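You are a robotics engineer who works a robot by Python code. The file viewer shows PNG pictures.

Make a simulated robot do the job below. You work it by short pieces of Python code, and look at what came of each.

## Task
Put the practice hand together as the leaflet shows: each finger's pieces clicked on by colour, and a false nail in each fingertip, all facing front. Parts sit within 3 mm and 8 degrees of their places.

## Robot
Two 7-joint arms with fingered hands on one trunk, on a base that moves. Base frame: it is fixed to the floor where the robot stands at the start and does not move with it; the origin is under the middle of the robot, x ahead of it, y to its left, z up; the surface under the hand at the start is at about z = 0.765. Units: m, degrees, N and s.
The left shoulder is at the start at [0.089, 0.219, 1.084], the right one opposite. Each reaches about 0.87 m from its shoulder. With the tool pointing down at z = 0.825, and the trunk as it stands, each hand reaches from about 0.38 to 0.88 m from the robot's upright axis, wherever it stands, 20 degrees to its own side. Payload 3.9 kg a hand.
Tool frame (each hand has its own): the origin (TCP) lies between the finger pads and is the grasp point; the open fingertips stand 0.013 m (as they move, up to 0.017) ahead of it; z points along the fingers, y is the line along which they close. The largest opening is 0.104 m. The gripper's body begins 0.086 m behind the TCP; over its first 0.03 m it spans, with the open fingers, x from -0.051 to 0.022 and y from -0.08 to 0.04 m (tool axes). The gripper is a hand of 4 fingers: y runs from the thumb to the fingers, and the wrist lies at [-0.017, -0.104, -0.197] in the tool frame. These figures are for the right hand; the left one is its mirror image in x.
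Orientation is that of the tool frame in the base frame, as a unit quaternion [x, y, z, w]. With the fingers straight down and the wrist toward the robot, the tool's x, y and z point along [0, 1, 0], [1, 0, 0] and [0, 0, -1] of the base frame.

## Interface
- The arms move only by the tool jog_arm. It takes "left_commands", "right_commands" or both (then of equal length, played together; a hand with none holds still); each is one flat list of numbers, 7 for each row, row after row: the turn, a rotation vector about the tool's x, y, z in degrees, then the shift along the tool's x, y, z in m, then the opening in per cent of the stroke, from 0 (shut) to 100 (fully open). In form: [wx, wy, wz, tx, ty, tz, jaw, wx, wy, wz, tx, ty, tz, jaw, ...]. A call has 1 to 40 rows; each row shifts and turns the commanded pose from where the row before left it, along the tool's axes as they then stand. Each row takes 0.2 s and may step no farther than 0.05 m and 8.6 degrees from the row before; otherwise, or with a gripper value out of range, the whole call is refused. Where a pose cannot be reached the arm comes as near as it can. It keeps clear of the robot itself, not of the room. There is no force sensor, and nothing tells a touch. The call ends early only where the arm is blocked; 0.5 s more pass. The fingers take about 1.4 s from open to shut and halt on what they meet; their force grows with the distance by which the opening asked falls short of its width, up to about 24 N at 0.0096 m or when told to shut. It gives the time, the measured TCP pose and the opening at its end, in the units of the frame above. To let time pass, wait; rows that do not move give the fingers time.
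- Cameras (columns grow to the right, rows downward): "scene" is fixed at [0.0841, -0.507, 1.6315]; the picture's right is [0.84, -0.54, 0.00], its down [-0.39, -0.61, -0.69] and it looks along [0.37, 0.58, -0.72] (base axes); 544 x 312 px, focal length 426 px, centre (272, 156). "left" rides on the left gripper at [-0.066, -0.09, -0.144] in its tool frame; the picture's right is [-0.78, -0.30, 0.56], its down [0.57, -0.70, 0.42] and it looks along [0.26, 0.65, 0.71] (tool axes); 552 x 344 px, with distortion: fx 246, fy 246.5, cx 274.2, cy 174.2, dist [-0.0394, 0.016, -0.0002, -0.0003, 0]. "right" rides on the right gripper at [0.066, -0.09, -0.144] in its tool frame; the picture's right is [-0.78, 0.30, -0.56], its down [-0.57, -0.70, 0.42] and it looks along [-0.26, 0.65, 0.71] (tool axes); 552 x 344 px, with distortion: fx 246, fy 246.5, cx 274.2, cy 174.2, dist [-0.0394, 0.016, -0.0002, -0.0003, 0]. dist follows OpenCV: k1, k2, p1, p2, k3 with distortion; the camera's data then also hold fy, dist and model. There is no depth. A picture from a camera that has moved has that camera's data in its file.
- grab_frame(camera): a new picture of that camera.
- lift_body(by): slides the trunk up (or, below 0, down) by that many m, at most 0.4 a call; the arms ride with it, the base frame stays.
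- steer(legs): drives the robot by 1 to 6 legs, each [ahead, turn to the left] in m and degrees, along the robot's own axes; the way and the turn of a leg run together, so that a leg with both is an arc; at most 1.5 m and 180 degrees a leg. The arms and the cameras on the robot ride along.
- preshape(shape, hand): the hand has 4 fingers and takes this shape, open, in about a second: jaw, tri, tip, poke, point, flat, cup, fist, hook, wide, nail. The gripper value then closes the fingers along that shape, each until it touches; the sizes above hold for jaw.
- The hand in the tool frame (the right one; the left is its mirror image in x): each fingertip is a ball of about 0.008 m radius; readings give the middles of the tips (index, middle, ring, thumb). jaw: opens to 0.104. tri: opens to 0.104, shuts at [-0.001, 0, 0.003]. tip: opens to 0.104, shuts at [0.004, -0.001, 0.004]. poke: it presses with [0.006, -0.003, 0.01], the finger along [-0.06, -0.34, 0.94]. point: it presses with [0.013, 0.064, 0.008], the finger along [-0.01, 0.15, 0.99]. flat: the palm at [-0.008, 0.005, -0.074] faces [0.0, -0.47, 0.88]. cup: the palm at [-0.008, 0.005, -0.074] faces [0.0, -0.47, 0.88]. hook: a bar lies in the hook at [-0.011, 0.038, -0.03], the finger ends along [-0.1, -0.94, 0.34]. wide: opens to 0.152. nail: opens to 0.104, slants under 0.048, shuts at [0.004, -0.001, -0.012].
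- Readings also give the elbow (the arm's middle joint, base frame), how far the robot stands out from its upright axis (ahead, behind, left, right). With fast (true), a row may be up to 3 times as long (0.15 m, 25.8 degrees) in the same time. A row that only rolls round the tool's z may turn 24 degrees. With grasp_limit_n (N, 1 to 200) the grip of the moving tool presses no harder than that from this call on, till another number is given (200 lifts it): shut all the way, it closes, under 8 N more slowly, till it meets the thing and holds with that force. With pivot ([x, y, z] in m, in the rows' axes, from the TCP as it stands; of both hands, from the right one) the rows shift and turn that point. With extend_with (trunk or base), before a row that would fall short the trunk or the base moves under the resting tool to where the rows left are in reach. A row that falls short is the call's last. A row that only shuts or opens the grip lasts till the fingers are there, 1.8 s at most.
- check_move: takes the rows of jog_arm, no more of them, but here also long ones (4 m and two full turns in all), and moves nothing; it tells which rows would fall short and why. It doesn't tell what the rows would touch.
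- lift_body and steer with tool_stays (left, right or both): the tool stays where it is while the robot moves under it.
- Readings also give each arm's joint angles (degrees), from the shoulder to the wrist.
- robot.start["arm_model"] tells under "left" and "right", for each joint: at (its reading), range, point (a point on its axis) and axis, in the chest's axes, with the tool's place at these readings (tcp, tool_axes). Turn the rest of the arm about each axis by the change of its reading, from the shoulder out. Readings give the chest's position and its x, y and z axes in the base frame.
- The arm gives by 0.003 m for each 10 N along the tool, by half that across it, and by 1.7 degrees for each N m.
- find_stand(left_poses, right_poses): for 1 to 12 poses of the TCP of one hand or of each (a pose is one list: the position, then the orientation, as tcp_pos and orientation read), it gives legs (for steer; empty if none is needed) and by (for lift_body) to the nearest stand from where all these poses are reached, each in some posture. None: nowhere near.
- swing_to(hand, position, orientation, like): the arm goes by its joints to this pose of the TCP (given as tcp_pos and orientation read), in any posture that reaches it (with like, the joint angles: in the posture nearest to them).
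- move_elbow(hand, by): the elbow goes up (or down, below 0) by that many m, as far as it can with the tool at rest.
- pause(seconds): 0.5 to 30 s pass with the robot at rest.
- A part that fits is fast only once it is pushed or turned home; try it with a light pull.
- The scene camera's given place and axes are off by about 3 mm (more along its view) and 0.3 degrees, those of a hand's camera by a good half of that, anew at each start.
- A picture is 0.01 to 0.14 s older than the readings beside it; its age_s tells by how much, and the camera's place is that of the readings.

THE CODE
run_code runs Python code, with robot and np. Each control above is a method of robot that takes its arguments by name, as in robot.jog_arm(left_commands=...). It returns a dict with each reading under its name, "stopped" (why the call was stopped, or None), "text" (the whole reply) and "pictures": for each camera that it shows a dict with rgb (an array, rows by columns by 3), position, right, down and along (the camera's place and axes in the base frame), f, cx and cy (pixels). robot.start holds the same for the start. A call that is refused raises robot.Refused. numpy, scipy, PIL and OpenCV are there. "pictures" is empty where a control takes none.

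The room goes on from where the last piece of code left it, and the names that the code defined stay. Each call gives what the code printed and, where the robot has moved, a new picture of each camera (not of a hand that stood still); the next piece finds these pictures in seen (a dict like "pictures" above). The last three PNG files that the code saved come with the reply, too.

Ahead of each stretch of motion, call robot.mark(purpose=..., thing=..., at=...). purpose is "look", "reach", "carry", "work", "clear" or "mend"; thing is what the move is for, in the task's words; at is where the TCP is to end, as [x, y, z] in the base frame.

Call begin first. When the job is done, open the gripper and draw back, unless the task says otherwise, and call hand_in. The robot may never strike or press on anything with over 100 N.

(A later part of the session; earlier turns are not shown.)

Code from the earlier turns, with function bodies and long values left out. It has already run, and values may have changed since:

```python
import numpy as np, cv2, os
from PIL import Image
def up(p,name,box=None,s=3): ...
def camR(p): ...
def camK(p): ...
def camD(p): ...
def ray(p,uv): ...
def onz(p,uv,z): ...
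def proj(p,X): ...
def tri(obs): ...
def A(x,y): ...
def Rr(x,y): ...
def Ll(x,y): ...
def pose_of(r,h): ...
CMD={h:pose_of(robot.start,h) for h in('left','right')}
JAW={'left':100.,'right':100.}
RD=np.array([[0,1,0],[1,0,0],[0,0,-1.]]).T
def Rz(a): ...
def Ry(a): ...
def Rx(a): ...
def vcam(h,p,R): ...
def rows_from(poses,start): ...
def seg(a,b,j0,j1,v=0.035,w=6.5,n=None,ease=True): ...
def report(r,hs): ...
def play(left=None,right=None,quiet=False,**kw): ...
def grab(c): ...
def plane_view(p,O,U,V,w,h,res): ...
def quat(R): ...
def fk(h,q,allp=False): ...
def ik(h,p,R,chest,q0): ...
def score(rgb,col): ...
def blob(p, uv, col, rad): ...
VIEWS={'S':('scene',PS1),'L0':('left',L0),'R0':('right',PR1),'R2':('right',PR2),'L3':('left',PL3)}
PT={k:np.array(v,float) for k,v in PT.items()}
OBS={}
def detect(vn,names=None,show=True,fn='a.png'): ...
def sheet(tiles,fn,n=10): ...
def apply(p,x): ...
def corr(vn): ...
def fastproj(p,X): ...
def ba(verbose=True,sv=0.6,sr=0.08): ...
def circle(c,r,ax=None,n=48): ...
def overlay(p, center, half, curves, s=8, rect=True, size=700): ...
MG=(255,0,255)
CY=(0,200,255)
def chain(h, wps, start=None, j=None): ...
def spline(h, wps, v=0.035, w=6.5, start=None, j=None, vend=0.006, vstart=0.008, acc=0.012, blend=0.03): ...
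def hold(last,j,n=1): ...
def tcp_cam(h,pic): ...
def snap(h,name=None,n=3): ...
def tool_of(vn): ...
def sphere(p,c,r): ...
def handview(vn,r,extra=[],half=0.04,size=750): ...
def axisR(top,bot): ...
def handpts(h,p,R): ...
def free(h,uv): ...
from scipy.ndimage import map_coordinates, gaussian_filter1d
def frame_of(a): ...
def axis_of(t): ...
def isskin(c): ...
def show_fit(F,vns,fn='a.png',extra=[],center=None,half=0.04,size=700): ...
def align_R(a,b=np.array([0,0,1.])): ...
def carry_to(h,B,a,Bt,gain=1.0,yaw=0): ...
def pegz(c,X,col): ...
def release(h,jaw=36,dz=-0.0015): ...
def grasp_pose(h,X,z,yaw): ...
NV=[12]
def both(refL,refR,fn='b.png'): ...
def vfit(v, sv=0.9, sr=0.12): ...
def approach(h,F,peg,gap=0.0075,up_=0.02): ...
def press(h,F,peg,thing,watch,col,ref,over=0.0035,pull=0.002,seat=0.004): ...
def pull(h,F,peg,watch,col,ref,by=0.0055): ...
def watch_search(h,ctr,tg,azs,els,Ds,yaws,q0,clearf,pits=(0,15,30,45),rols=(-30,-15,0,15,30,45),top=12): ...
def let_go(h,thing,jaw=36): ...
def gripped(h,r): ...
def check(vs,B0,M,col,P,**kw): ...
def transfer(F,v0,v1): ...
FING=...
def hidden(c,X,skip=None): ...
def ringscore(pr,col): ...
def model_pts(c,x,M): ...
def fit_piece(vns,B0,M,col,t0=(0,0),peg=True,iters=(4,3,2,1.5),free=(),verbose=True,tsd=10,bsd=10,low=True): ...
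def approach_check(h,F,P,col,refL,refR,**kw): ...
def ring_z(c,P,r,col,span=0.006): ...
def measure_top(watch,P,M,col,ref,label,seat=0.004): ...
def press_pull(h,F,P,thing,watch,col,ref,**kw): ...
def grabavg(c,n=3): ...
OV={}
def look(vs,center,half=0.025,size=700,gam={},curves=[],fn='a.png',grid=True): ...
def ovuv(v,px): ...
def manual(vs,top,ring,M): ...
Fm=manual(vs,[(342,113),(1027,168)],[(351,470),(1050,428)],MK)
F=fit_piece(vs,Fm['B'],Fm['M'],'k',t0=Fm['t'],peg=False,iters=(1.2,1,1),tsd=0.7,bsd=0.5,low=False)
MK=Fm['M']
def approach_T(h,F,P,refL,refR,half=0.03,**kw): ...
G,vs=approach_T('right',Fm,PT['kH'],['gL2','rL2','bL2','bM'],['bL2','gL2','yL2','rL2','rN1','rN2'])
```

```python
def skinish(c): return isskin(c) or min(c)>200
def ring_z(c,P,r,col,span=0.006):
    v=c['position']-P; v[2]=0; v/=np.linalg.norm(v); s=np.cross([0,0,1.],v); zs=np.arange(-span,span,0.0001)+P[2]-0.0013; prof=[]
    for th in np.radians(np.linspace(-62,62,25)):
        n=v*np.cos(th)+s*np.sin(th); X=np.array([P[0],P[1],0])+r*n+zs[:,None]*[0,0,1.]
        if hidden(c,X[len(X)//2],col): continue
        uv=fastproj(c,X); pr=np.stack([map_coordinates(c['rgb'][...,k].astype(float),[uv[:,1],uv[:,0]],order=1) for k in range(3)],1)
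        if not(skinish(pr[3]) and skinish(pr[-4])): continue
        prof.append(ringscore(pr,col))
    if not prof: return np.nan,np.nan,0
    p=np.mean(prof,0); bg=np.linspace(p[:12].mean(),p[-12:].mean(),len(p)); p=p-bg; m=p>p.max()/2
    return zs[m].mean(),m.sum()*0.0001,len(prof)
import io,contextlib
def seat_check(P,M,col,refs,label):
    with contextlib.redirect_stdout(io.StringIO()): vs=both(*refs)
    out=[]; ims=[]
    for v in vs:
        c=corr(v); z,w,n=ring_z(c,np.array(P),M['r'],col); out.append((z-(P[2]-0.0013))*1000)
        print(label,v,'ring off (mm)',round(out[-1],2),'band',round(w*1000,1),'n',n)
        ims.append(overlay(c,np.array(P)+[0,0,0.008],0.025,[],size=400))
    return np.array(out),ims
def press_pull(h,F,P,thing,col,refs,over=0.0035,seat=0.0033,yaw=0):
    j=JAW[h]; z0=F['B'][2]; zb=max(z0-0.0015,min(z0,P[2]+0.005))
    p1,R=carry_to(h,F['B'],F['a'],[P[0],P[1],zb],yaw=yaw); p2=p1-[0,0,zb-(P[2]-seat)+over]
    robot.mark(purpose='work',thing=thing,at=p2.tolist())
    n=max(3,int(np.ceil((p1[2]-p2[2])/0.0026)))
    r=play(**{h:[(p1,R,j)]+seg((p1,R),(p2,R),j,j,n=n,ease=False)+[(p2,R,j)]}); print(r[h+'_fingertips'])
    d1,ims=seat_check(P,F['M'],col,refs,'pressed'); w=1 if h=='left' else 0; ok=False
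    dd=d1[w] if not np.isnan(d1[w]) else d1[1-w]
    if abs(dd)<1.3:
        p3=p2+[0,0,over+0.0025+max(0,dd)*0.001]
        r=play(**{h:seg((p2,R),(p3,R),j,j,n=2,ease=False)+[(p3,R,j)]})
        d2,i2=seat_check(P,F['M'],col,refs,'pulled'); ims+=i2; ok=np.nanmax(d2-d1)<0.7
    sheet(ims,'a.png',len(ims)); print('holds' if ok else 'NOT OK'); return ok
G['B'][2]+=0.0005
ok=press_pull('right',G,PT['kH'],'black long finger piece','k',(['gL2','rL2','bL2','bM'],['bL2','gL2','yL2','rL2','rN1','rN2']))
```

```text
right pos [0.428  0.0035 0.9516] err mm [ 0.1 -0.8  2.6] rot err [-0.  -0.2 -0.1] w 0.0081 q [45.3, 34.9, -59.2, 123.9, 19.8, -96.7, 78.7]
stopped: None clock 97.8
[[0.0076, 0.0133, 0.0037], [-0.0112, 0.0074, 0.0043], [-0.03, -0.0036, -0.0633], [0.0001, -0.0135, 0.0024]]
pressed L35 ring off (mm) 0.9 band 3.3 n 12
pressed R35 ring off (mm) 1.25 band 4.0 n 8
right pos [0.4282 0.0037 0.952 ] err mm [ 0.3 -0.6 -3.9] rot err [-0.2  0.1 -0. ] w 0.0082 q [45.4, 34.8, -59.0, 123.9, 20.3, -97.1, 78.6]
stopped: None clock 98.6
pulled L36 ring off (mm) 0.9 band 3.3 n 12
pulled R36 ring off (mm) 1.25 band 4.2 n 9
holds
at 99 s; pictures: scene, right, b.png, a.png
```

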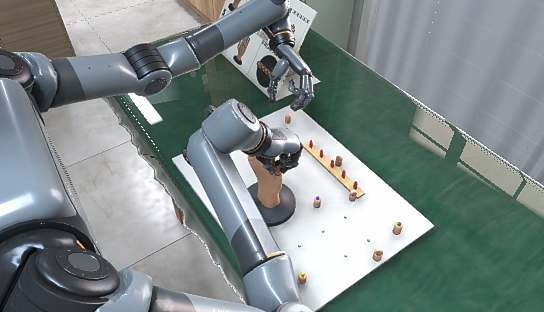

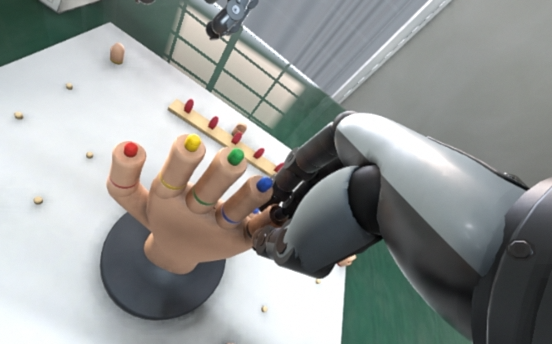

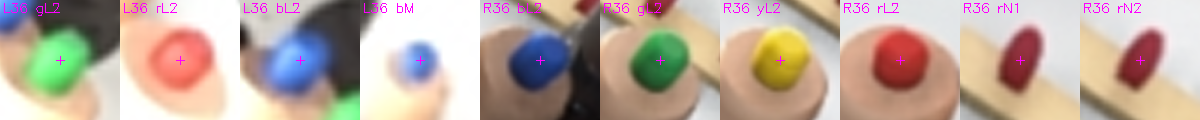

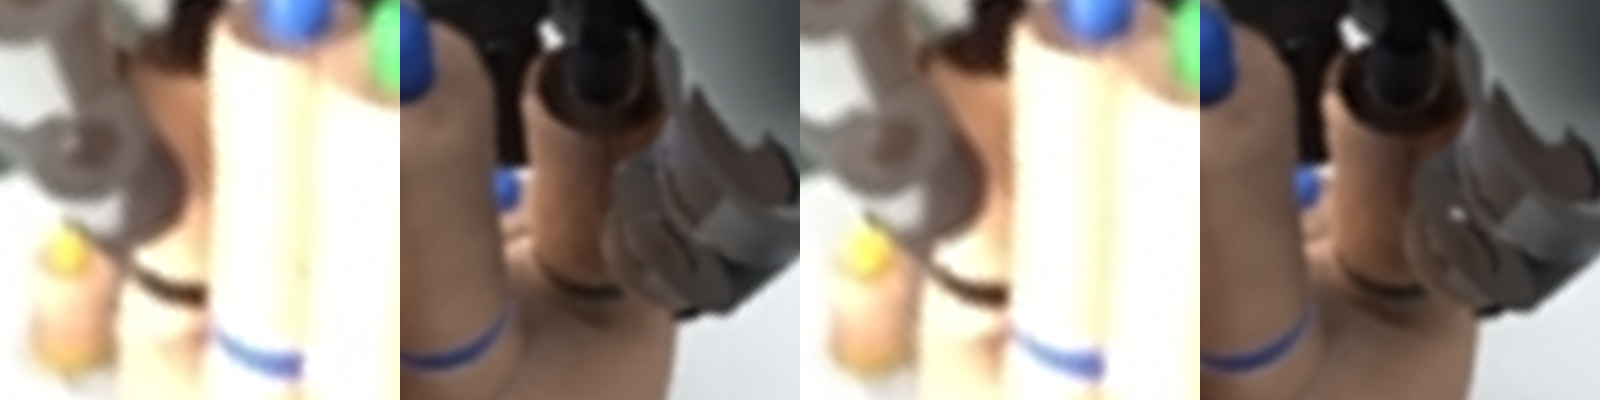

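```python
PT['kL2']=PT['kH']+[0,0,MK['Lp']-0.0033]; FING['k']=(PT['kH'][:2],0.009,PT['kL2'][2]-0.004)
def reach(h,key,z,yaw,via,thing,refs,hover=0.036,up_=0.05,r_=0.0092):
    g,Rg=grasp_pose(h,PT[key],z,yaw); p,R=CMD[h]
    robot.mark(purpose='reach',thing=thing,at=g.tolist())
    path=spline(h,[(p+[0,0,up_],R,JAW[h])]+[(np.array(v[0]),Rz(v[1])@RD,40) for v in via]+[(g+[0,0,hover],Rg,42)])
    chk=robot.check_move(**{h+'_commands':rows_from(path+[(g,Rg,42)],CMD[h])})['text']
    if 'every row' not in chk: print(chk); return None
    r=play(**{h:path})
    NV[0]+=1; v=h[0].upper()+str(NV[0]); snap(h,v); T=detect(v,refs); vfit(v); T+=detect(v,[key]); sheet(T,'b.png',len(T))
    X=PT[key]; 
    if (v,key) in OBS: print('seen at',onz(corr(v),OBS[(v,key)],X[2]),'known',X)
    q,R=tool_of(v); print('in tool',R.T@(X-q))
    im=handview(v,r,[(circle(X-[0,0,0.004],r_),MG),(circle([X[0],X[1],0.7795],r_),MG)],half=0.055,size=600); Image.fromarray(im).save('a.png')
    return v
let_go('right','black long finger piece')
v=reach('right','kM',0.796,-5,[((0.39,-0.06,0.985),0)],'black middle piece',['bM','rN2','rN3','rN4','rN5'],r_=0.0088)
```

```text
right pos [ 0.3661 -0.0691  0.8309] err mm [ 0.6  0.5 -1.1] rot err [-0.3  0.   0.4] w 0.0428 q [27.3, 45.7, -67.4, 128.5, 4.5, -88.1, 84.7]
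stopped: None clock 103.4
right tcp by camera [ 0.3668 -0.0694  0.8324] err mm [1.3 0.2 0.4] rot [-0.14 -0.15  0.3 ]
R37 [-0.01  0.47  0.19 -0.05 -0.   -0.  ] {'bM': 0.0, 'rN5': 0.4}
seen at [ 0.365  -0.0695  0.8036] known [ 0.3647 -0.0695  0.8036]
in tool [ 0.0002 -0.0018  0.0284]
at 103 s; pictures: scene, right, b.png, a.png
```

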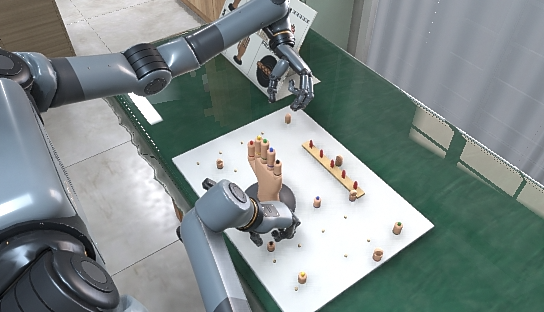

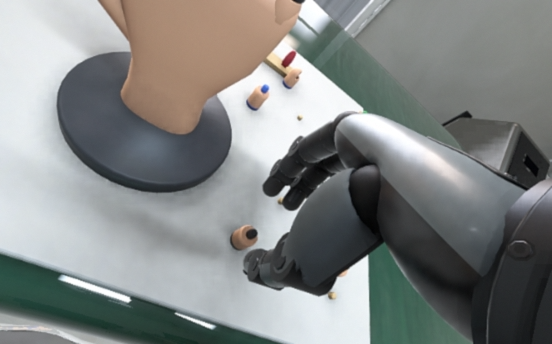

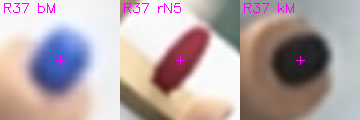

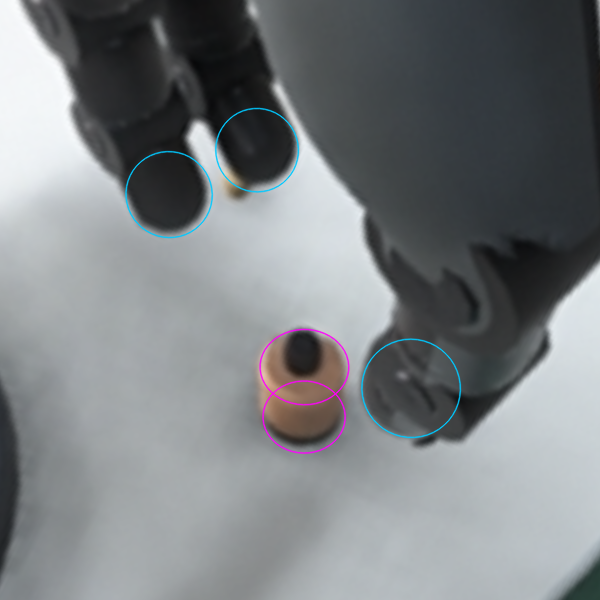

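```python
def fetch(h,key,z,yaw,via,hov,thing,dest,shift=(0,0,0),Rh=RD):
    g,Rg=grasp_pose(h,PT[key]+shift,z,yaw)
    r=play(**{h:spline(h,[(g,Rg,42)],v=0.02)+[(g,Rg,0)]},grasp_limit_n=14); print(r[h+'_fingertips'])
    assert gripped(h,r)
    robot.mark(purpose='carry',thing=thing,at=list(map(float,dest)))
    path=spline(h,[(g+[0,0,0.06],Rg,0)]+[(np.array(v[0]),Rz(v[1])@RD,0) for v in via]+[(np.array(hov),Rh,0)],vstart=0.004,acc=0.008)
    chk=robot.check_move(**{h+'_commands':rows_from(path,CMD[h])})['text']; assert 'every row' in chk,chk
    r=play(**{h:path}); print(r[h+'_fingertips']); return r
hov=np.array([0.436,-0.002,1.0])
fetch('right','kM',0.7955,-5,[((0.41,-0.055,0.995),0)],hov,'black middle piece',[0.43,0.006,0.978])
vs=both(['gL2','rL2','bL2','bM'],['kL2','bL2','gL2','yL2','rL2','rN1','rN2'])
look(vs,hov+[0,0,-0.012],half=0.032)
```

```text
right pos [ 0.3672 -0.0702  0.7965] err mm [ 1.7 -0.6  1. ] rot err [-0.2  0.  -0.3] w 0.0055 q [25.2, 44.5, -69.6, 123.4, 0.8, -83.7, 86.1]
stopped: None clock 106.6
[[0.0082, 0.009, 0.005], [-0.011, 0.0068, 0.0042], [-0.0297, -0.0071, -0.0548], [-0.0014, -0.017, 0.003]]
right pos [ 0.4347 -0.0024  1.0011] err mm [-1.3 -0.4  1.1] rot err [ 0.1 -0.1  0. ] w 0.0029 q [50.5, 33.3, -53.1, 123.4, 28.1, -103.9, 75.2]
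stopped: None clock 109.9
[[0.0069, 0.0093, 0.0052], [-0.0117, 0.0061, 0.0035], [-0.0304, -0.0038, -0.0637], [0.0001, -0.018, 0.0029]]
left tcp by camera [0.5408 0.1521 0.9791] err mm [-1.2  0.1  2.1] rot [-0.3  -0.01 -0.2 ]
right tcp by camera [ 0.4356 -0.0018  1.0013] err mm [-0.4  0.2  1.3] rot [ 0.14 -0.28 -0.05]
L38 [-0.9   1.    0.36 -0.06 -0.07  0.06] {'gL2': 0.1, 'rL2': 0.2, 'bL2': 0.1, 'bM': 0.1}
R38 [-0.21 -0.09  0.01  0.03  0.03 -0.08] {'kL2': 0.6, 'bL2': 0.1, 'gL2': 0.2, 'yL2': 0.1, 'rL2': 0.1, 'rN1': 0.3, 'rN2': 0.3}
at 110 s; pictures: scene, right, b.png, a.png
```

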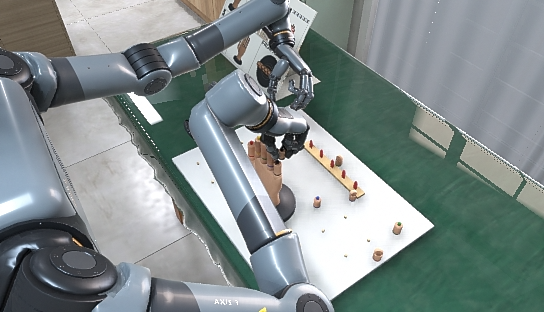

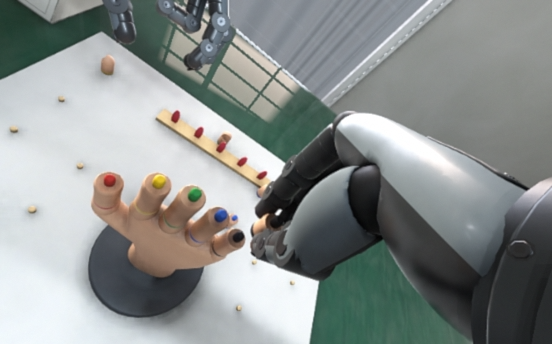

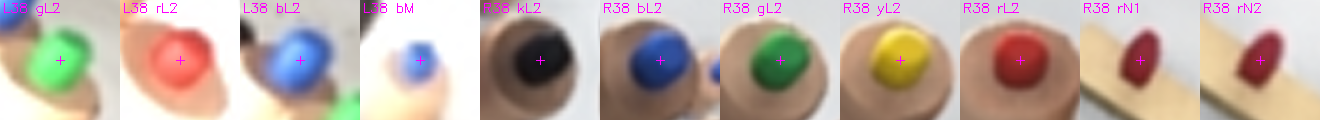

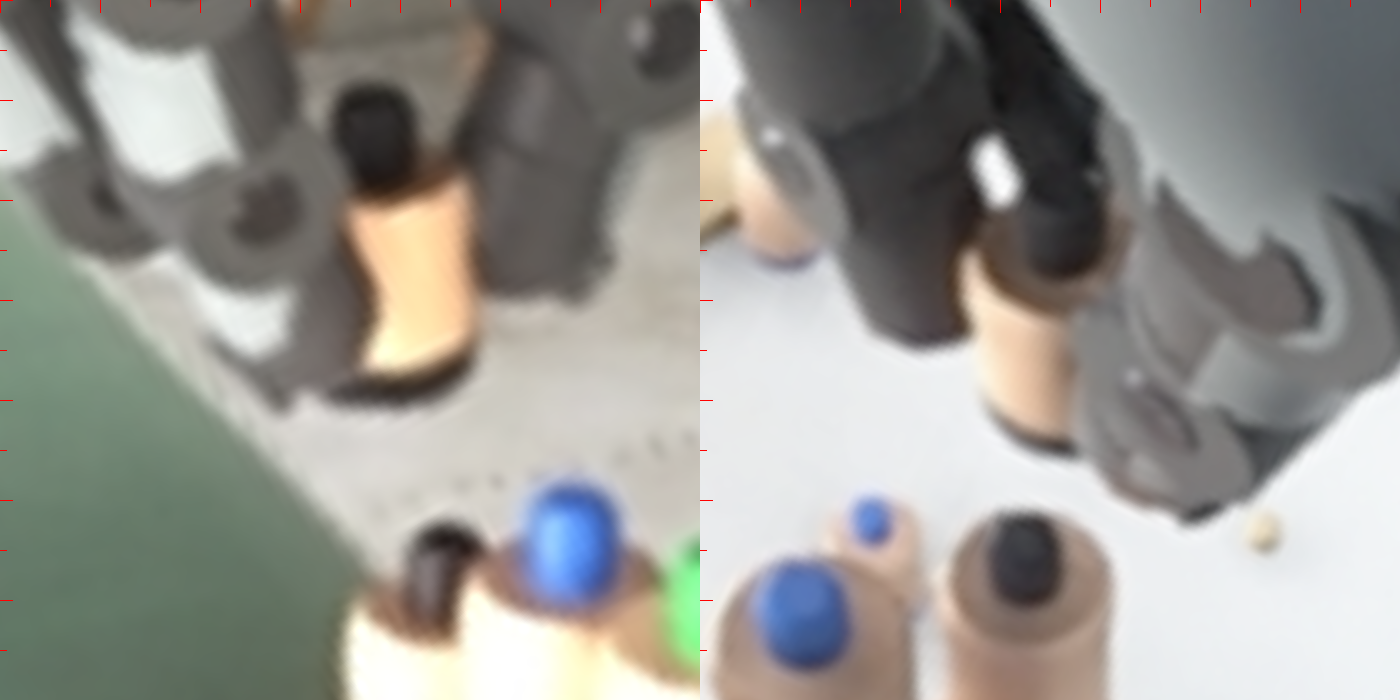

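```python
MKM=dict(r=0.0086,hr=0.004,Ls=0.016,Lp=0.023)
Fm=manual(vs,[(376,138),(1063,222)],[(387,335),(1069,366)],MKM)
Xk,e=tri([(corr(vs[0]),ovuv(vs[0],(447,578))),(corr(vs[1]),ovuv(vs[1],(1026,558)))]); print('kL2',Xk,e,PT['kL2'])
def curves_of(F):
    M=F['M']; Fr=frame_of(F['a']); out=[(circle(F['B']+F['a']*M['hr'],M['r'],Fr),MG),(circle(F['B'],M['r'],Fr),MG)]
    if 'Lp' in M: out+=[(F['B']+F['a']*M['Lp'],MG),(circle(F['B']+F['a']*(M['Lp']-0.0037),M['r']-0.001,Fr),MG)]
    return out
look(vs,hov+[0,0,-0.012],half=0.032,curves=curves_of(Fm)+[(PT['kL2'],CY),(circle(PT['kL2']-[0,0,0.0037],0.0078),CY)])
```

```text
manual [ 0.4324 -0.0017  0.9852] [3.1 0. ] 0.0237 [array([-0. , -0.1]), array([-0.2,  0.1])] [array([-0.1, -0.2]), array([-0.3,  0.1])]
kL2 [0.4295 0.0056 0.9666] [array([-0.1, -0.1]), array([-0.2,  0.1])] [0.4295 0.0057 0.9666]
at 110 s; pictures: a.png
```

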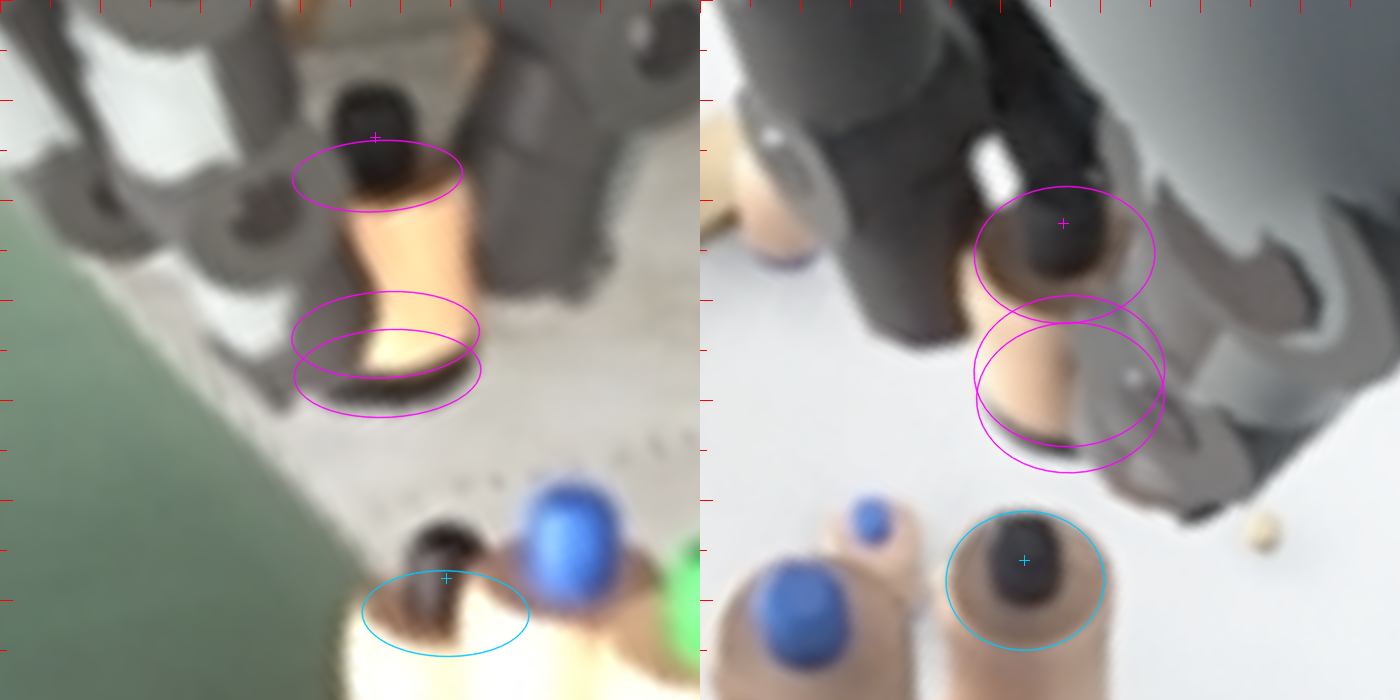

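```python
Fm['B']=Fm['B']+[0,0.0004,0.0003]; Fm['M']['r']=0.0083
RL=['gL2','rL2','bL2','bM']; RR=['bL2','gL2','yL2','rL2','rN1','rN2']
G,vs=approach_T('right',Fm,PT['kL2'],RL,RR,half=0.027)
```

```text
right pos [0.4322 0.0045 0.9883] err mm [-0.1 -0.5 -0.5] rot err [ 0.2 -0.1 -0.3] w 0.004 q [50.3, 33.9, -57.3, 124.1, 23.6, -101.8, 78.0]
stopped: None clock 111.1
[[0.0069, 0.0081, 0.0051], [-0.0117, 0.0061, 0.0035], [-0.0304, -0.0038, -0.0637], [0.0001, -0.018, 0.0029]]
left tcp by camera [0.5406 0.1518 0.9791] err mm [-1.4 -0.2  2.1] rot [-0.28 -0.02 -0.21]
right tcp by camera [0.4324 0.0052 0.9883] err mm [ 0.1  0.2 -0.5] rot [ 0.14 -0.21 -0.15]
L39 [-0.87  1.15  0.35 -0.05 -0.06  0.08] {'gL2': 0.1, 'rL2': 0.2, 'bL2': 0.2, 'bM': 0.0}
R39 [ 0.19 -0.38 -0.42  0.03  0.02  0.02] {'bL2': 0.1, 'gL2': 0.1, 'yL2': 0.1, 'rL2': 0.0, 'rN1': 0.3, 'rN2': 0.4}
by transfer [0.6 0.1 6.3] [ 0.1 -0.1]
at 111 s; pictures: scene, right, b.png, a.png
```

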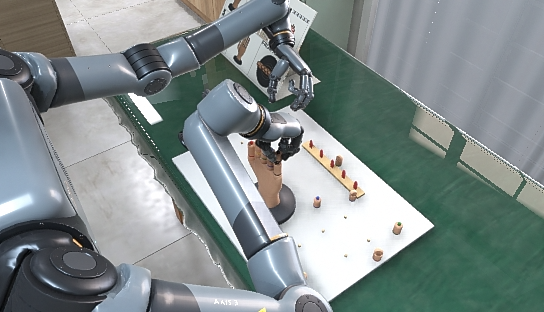

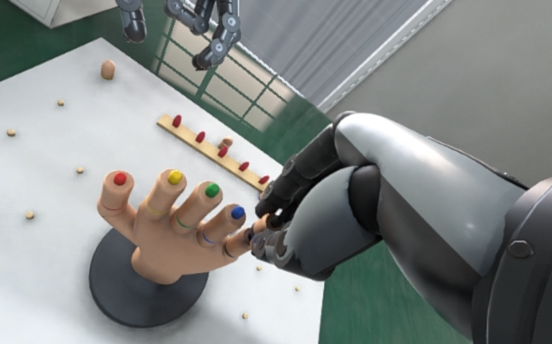

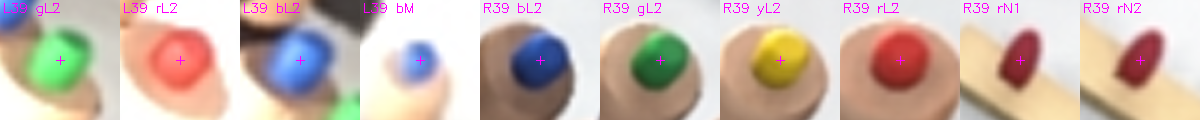

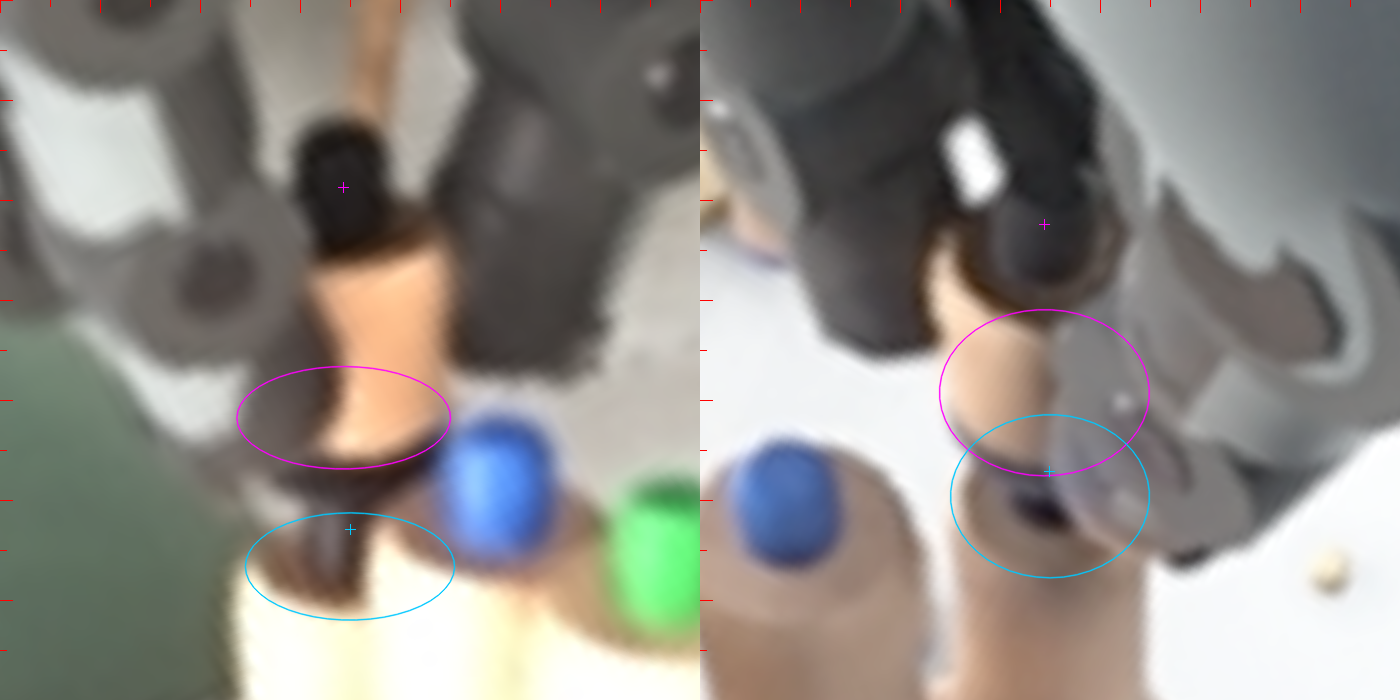

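```python
def press_pull(h,F,P,thing,col,refs,over=0.0035,seat=0.0033,yaw=0,tol=1.5):
    j=JAW[h]; z0=F['B'][2]; zb=max(z0-0.0015,min(z0,P[2]+0.005))
    p1,R=carry_to(h,F['B'],F['a'],[P[0],P[1],zb],yaw=yaw); p2=p1-[0,0,zb-(P[2]-seat)+over]
    robot.mark(purpose='work',thing=thing,at=p2.tolist())
    n=max(3,int(np.ceil((p1[2]-p2[2])/0.0026)))
    r=play(**{h:[(p1,R,j)]+seg((p1,R),(p2,R),j,j,n=n,ease=False)+[(p2,R,j)]}); print(r[h+'_fingertips'])
    give=0.5*(r[h+'_tcp_pos'][2]-p2[2])+0.5*over
    d1,ims=seat_check(P,F['M'],col,refs,'pressed'); w=1 if h=='left' else 0; ok=False
    dd=d1[w] if not np.isnan(d1[w]) else d1[1-w]
    if abs(dd)<tol:
        p3=p2+[0,0,give+0.0024]
        r=play(**{h:seg((p2,R),(p3,R),j,j,n=2,ease=False)+[(p3,R,j)]})
        d2,i2=seat_check(P,F['M'],col,refs,'pulled'); ims+=i2; ok=np.nanmax(d2-d1)<0.7
    sheet(ims,'a.png',len(ims)); print('holds' if ok else 'NOT OK'); return ok
G['B'][2]+=0.0005
ok=press_pull('right',G,PT['kL2'],'black middle piece','k',(RL,RR))
```

```text
right pos [0.4321 0.0029 0.9841] err mm [ 0.4 -2.   8.9] rot err [ 0.5 -0.6 -0.3] w 0.0044 q [49.4, 34.2, -57.6, 124.3, 22.4, -100.9, 78.1]
stopped: None clock 112.7
[[0.0069, 0.0081, 0.0051], [-0.0115, 0.0072, 0.0041], [-0.0304, -0.0038, -0.0637], [-0.0013, -0.0157, 0.0028]]
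pressed L40 ring off (mm) 1.75 band 4.4 n 11
pressed R40 ring off (mm) 2.85 band 3.4 n 7
NOT OK
at 113 s; pictures: scene, right, b.png, a.png
```

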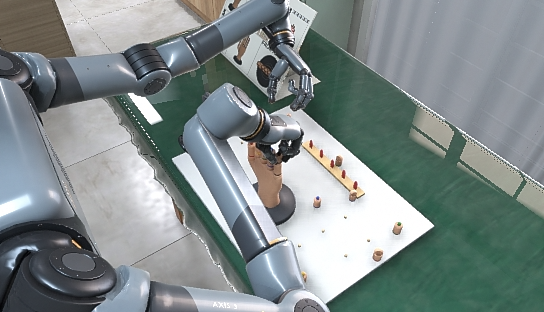

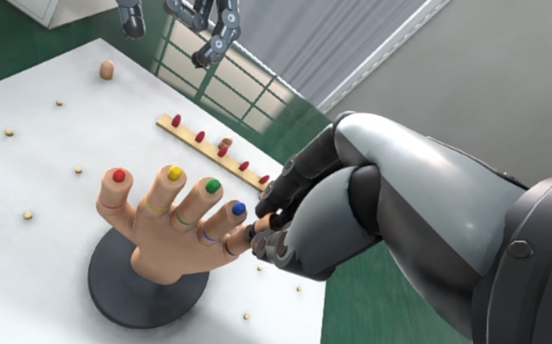

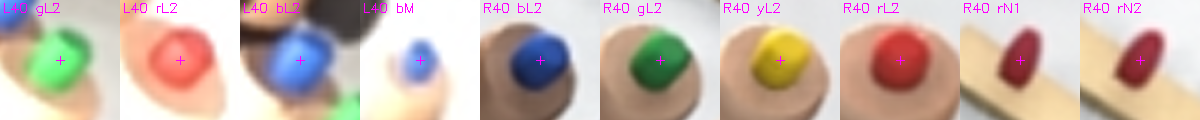

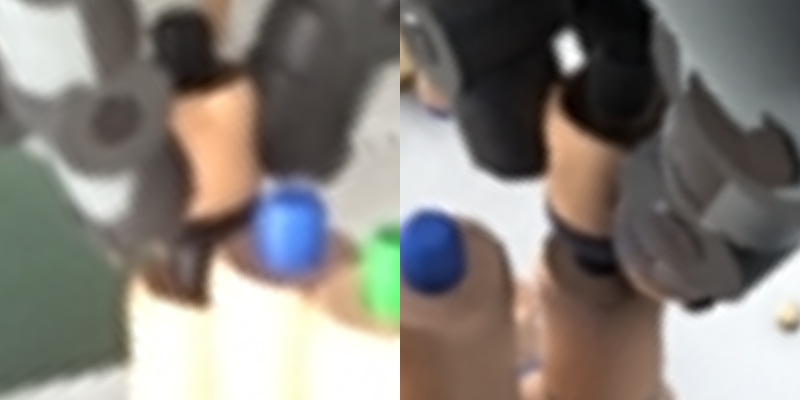

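```python
vs=('L40','R40'); P=PT['kL2']
look(vs,P+[0,0,0.012],half=0.022,curves=[(circle(P-[0,0,0.0033],0.0083),CY),(P,CY)],gam={'R40':0.5})
look(('L39','R39'),P+[0,0,0.012],half=0.022,curves=[(circle(P-[0,0,0.0033],0.0083),CY),(P,CY)],gam={'R39':0.5},fn='b.png')
```

```text
at 113 s; pictures: a.png, b.png
```

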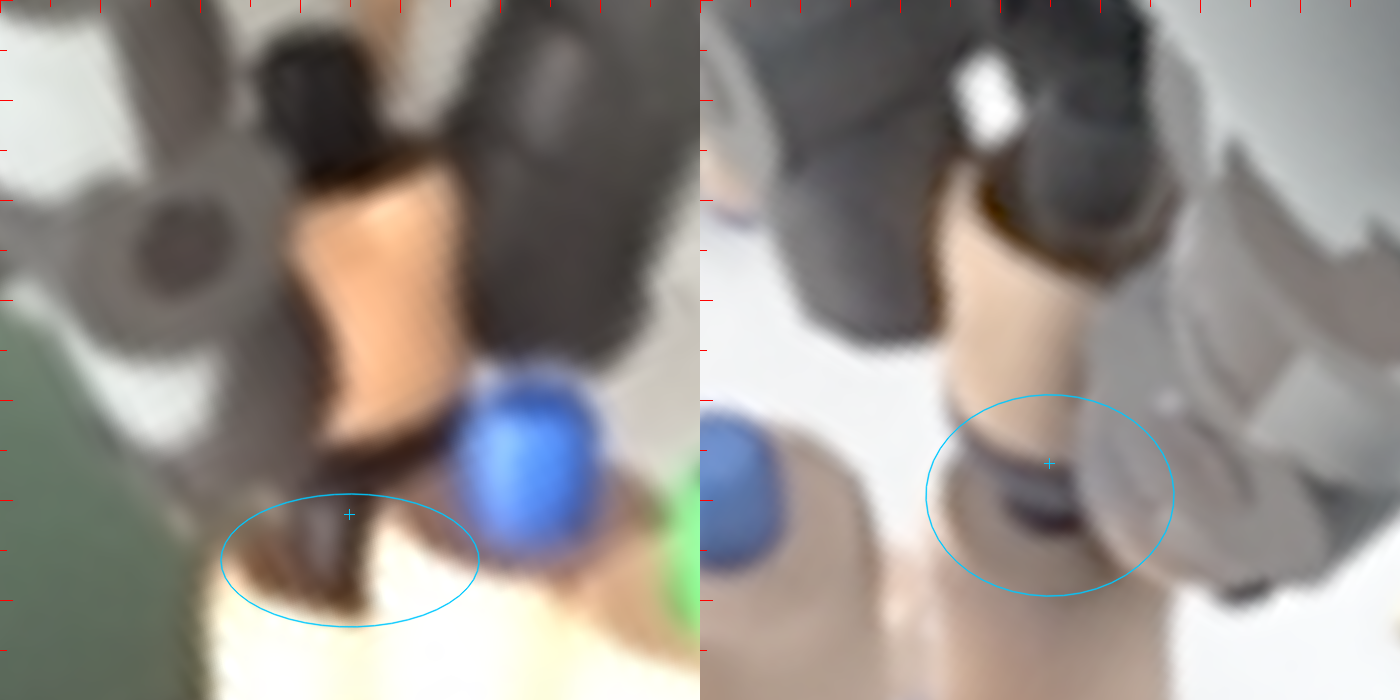

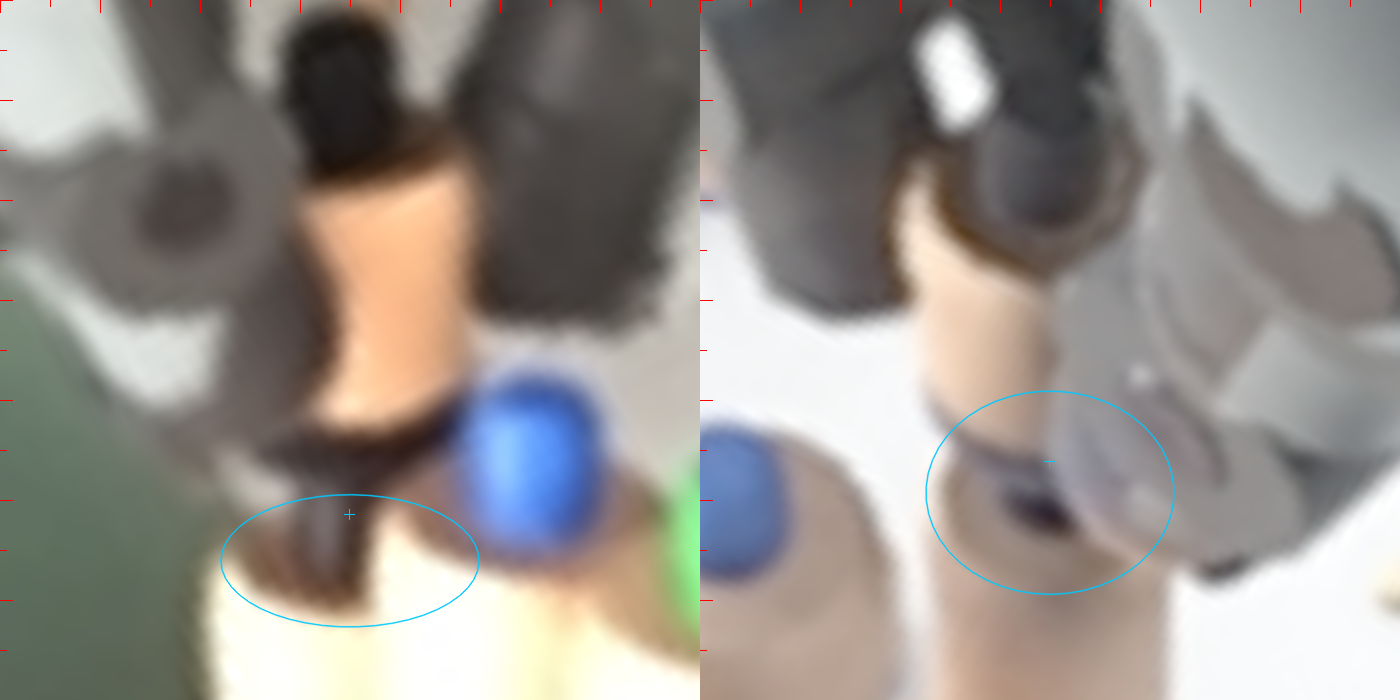

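```python
p,R=CMD['right']; p3=p+[0.002,-0.003,0.020]
robot.mark(purpose='mend',thing='black middle piece',at=p3.tolist())
r=play(right=spline('right',[(p+[0,0,0.012],R,0),(p3,R,0)],v=0.006,vend=0.004,vstart=0.004,blend=0.004)); print(r['right_fingertips'])
vs=both(RL,RR+['kL2'])
look(vs,P+[0.002,-0.003,0.017],half=0.024,curves=[(P,CY)],gam={vs[1]:0.5})
```

```text
right pos [ 0.4334 -0.0011  0.9945] err mm [-0.3 -3.  -0.7] rot err [ 0.2  0.1 -0.2] w 0.0043 q [50.2, 34.3, -55.8, 124.8, 24.4, -102.5, 77.1]
stopped: None clock 114.0
[[0.0069, 0.0081, 0.0051], [-0.0115, 0.0072, 0.0041], [-0.0304, -0.0038, -0.0637], [-0.0013, -0.0157, 0.0028]]
left tcp by camera [0.541  0.152  0.9783] err mm [-1.  -0.   1.3] rot [-0.27 -0.08 -0.21]
right tcp by camera [ 0.4345 -0.0006  0.9966] err mm [ 0.8 -2.4  1.4] rot [ 0.16 -0.07 -0.08]
L41 [-0.49  0.39 -0.11 -0.03 -0.04  0.05] {'gL2': 0.1, 'rL2': 0.2, 'bL2': 0.0, 'bM': 0.1}
R41 [-1.14  0.29 -0.73  0.04 -0.02 -0.03] {'bL2': 0.2, 'gL2': 0.2, 'yL2': 0.2, 'rL2': 0.1, 'rN1': 0.4, 'rN2': 0.4, 'kL2': 0.6}
at 114 s; pictures: scene, right, b.png, a.png
```

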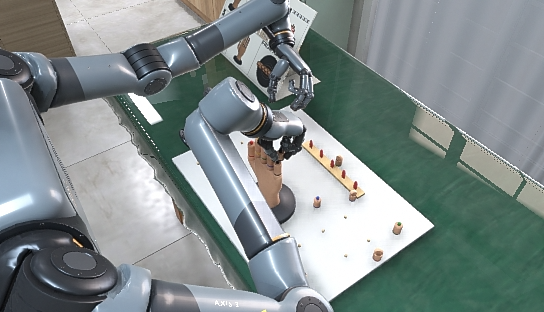

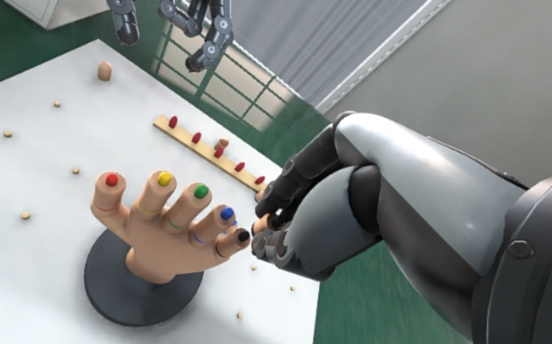

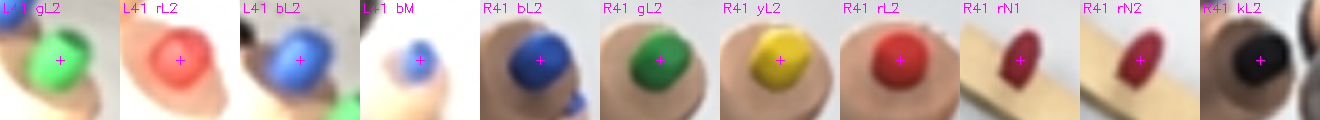

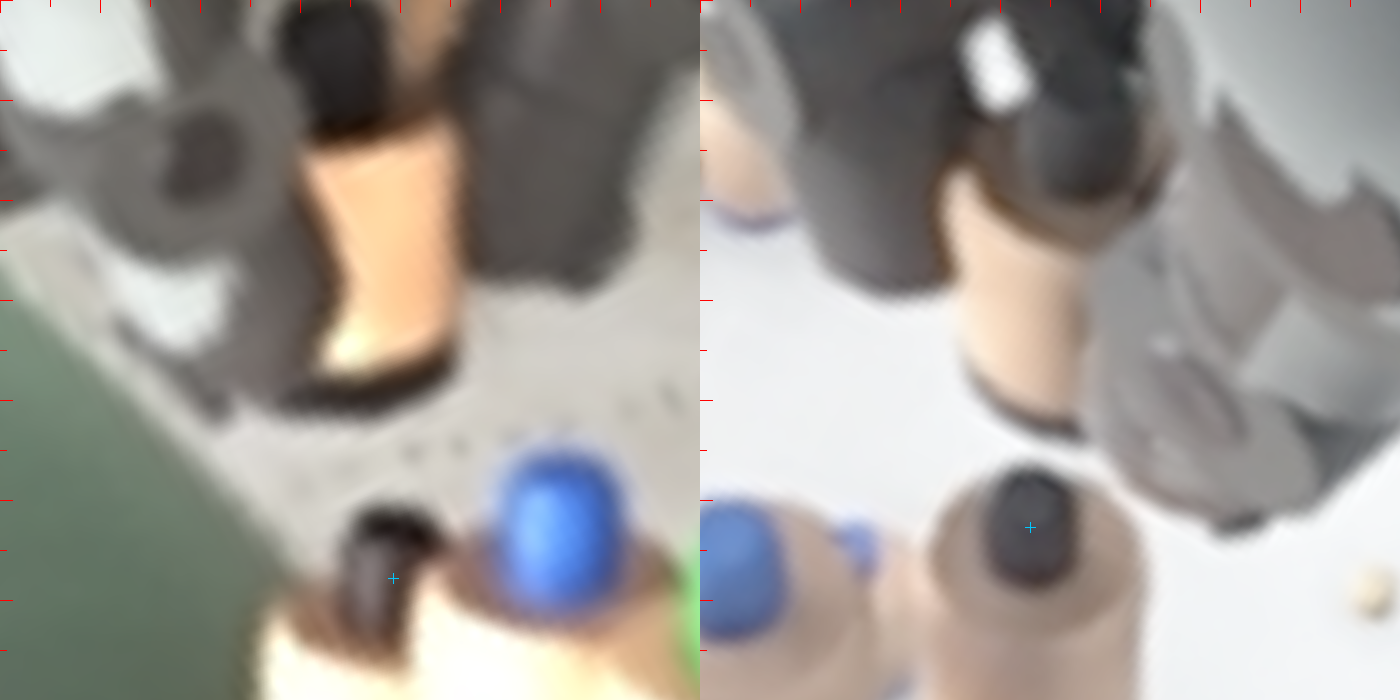

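```python
MKM=dict(r=0.0081,hr=0.0037,Ls=0.016,Lp=0.023)
Fm=manual(vs,[(335,68),(1080,140)],[(341,324),(1079,323)],MKM)
print(((Fm['B']-P)*1000).round(1))
G0=transfer(Fm,vs[1],'R39'); print('at the failed try',((G0['B']-P)*1000).round(1),G0['t'].round(1))
look(vs,P+[0.002,-0.003,0.017],half=0.024,curves=curves_of(Fm)+[(P,CY),(circle(P-[0,0,0.0037],0.0074),CY)],gam={vs[1]:0.6})
```

```text
manual [0.4313 0.0004 0.9809] [ 0.5 -0.2] 0.0228 [array([0., 0.]), array([ 0., -0.])] [array([-0.1, -0.2]), array([-0.3,  0.1])]
[ 1.8 -5.3 14.4]
at the failed try [ 0.8 -0.3  7. ] [ 0.4 -0.2]
at 114 s; pictures: a.png
```

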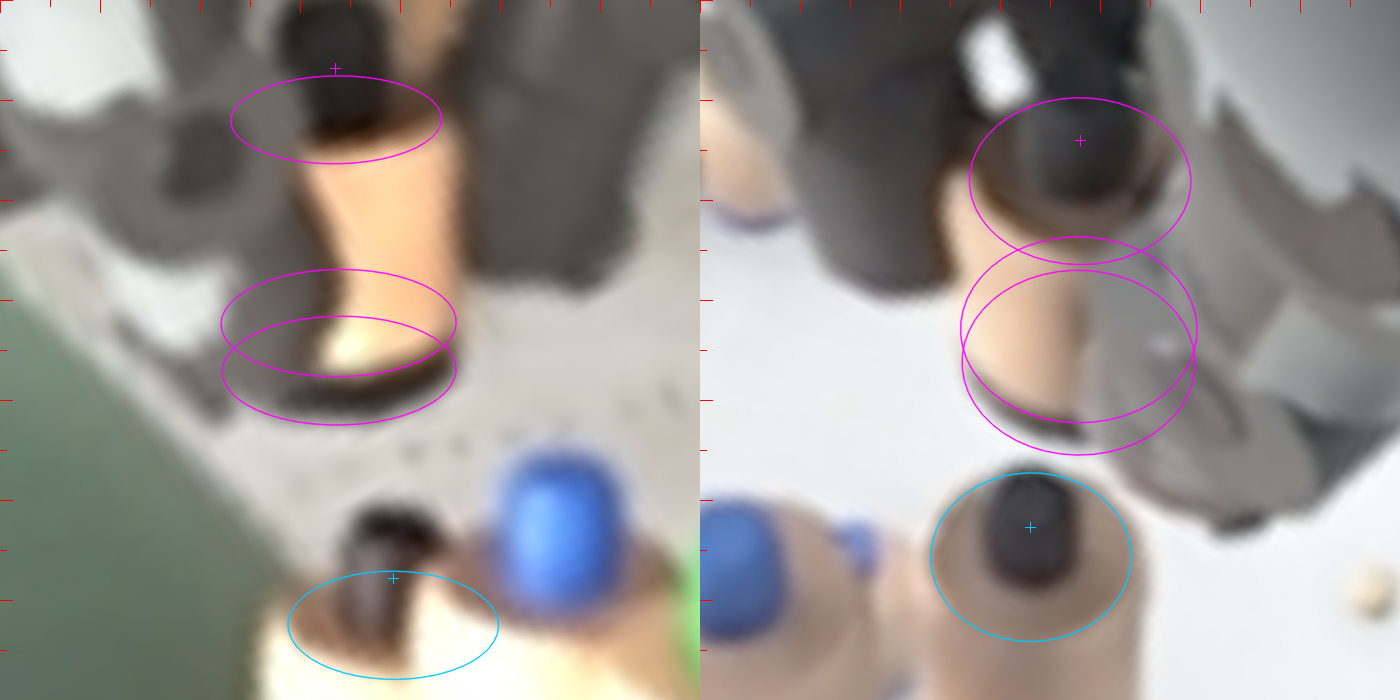

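```python
G,vs=approach_T('right',Fm,P,RL,RR,half=0.022,gap=0.0062)
```

```text
right pos [0.4323 0.0072 0.9871] err mm [0.5 0.  0.1] rot err [ 0.2  0.2 -0.2] w 0.0045 q [50.1, 33.4, -57.6, 124.0, 22.7, -102.0, 77.8]
stopped: None clock 115.0
[[0.0069, 0.0081, 0.0051], [-0.0115, 0.0072, 0.0041], [-0.0304, -0.0038, -0.0637], [-0.0003, -0.0155, 0.0032]]
left tcp by camera [0.541  0.1518 0.9782] err mm [-1.  -0.2  1.2] rot [-0.27 -0.07 -0.23]
right tcp by camera [0.4321 0.0058 0.9865] err mm [ 0.3 -1.3 -0.5] rot [ 0.07  0.09 -0.06]
L42 [-0.41  0.42 -0.13 -0.02 -0.03  0.05] {'gL2': 0.1, 'rL2': 0.1, 'bL2': 0.2, 'bM': 0.1}
R42 [-0.14 -0.91 -0.98  0.06 -0.01  0.05] {'bL2': 0.1, 'gL2': 0.1, 'yL2': 0.1, 'rL2': 0.1, 'rN1': 0.5, 'rN2': 0.4}
by transfer [0.5 1.1 5.6] [0.1 0.1]
at 115 s; pictures: scene, right, b.png, a.png
```

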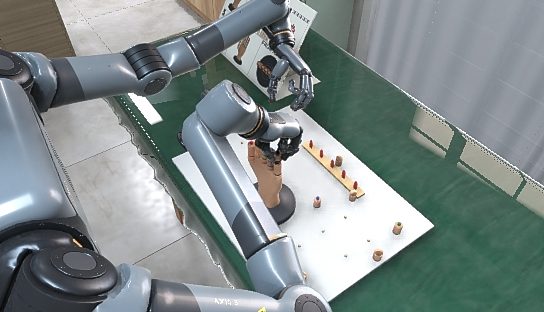

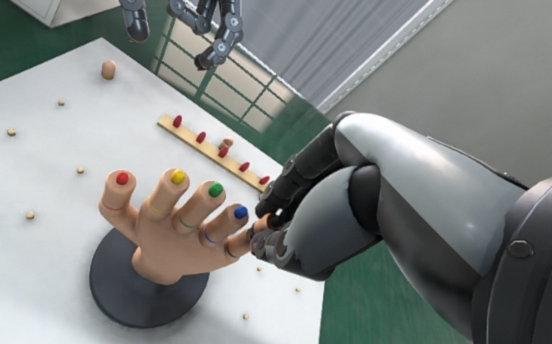

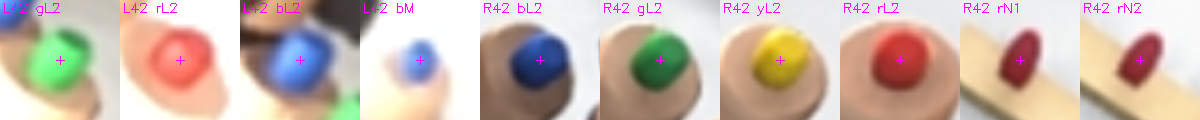

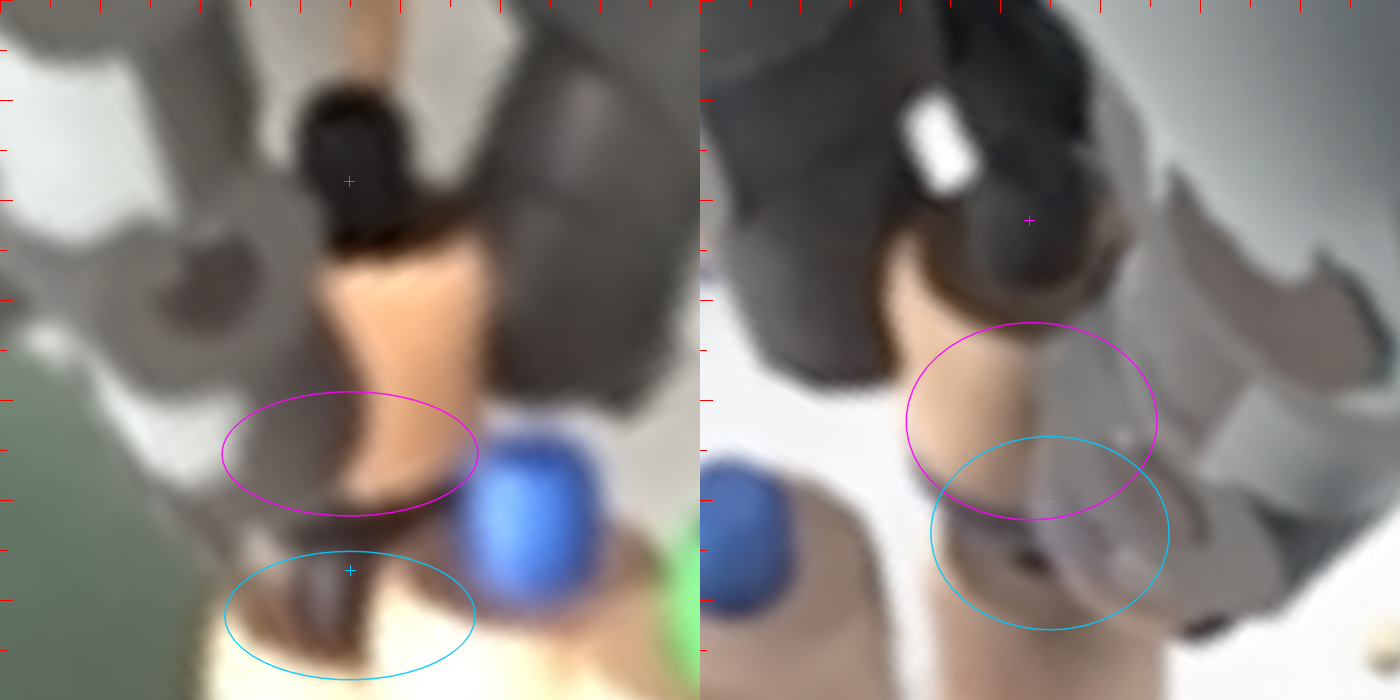

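```python
p,R=CMD['right']; p1=p+[-0.0004,-0.0007,0]; p2=p1-[0,0,0.0045]
robot.mark(purpose='work',thing='black middle piece',at=(p1-[0,0,0.012]).tolist())
r=play(right=[(p1,R,0)]+seg((p1,R),(p2,R),0,0,n=3,ease=False)); print(r['right_fingertips'])
v0=vs[1]; vs=both(RL,RR)
G=transfer(G,v0,vs[1]); G['vs']=vs; print('by transfer',((G['B']-P)*1000).round(1),G['t'].round(1))
look(vs,P+[0,0,0.012],half=0.022,curves=[(circle(G['B']+G['a']*0.0037,0.0081),MG),(G['B']+G['a']*0.0228,MG),(P,CY)])
```

```text
right pos [0.4308 0.0059 0.9831] err mm [-0.6 -0.6  0.6] rot err [ 0.2  0.2 -0.2] w 0.0045 q [49.6, 33.6, -58.0, 124.1, 22.1, -101.6, 78.0]
stopped: None clock 116.2
[[0.0069, 0.0081, 0.0051], [-0.0115, 0.0072, 0.0041], [-0.0304, -0.0038, -0.0637], [-0.0003, -0.0155, 0.0032]]
left tcp by camera [0.541  0.1519 0.9781] err mm [-1.  -0.1  1.1] rot [-0.28 -0.07 -0.22]
right tcp by camera [0.4314 0.0056 0.9834] err mm [ 0.1 -0.9  0.9] rot [ 0.09  0.09 -0.1 ]
L43 [-0.44  0.46  0.09 -0.04 -0.04  0.03] {'gL2': 0.2, 'rL2': 0.1, 'bL2': 0.2, 'bM': 0.0}
R43 [-0.75  0.24  0.14  0.01  0.01  0.03] {'bL2': 0.1, 'gL2': 0.1, 'yL2': 0.1, 'rL2': 0.1, 'rN1': 0.5, 'rN2': 0.4}
by transfer [-0.5  0.3  0.8] [0.2 0.1]
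at 116 s; pictures: scene, right, b.png, a.png
```

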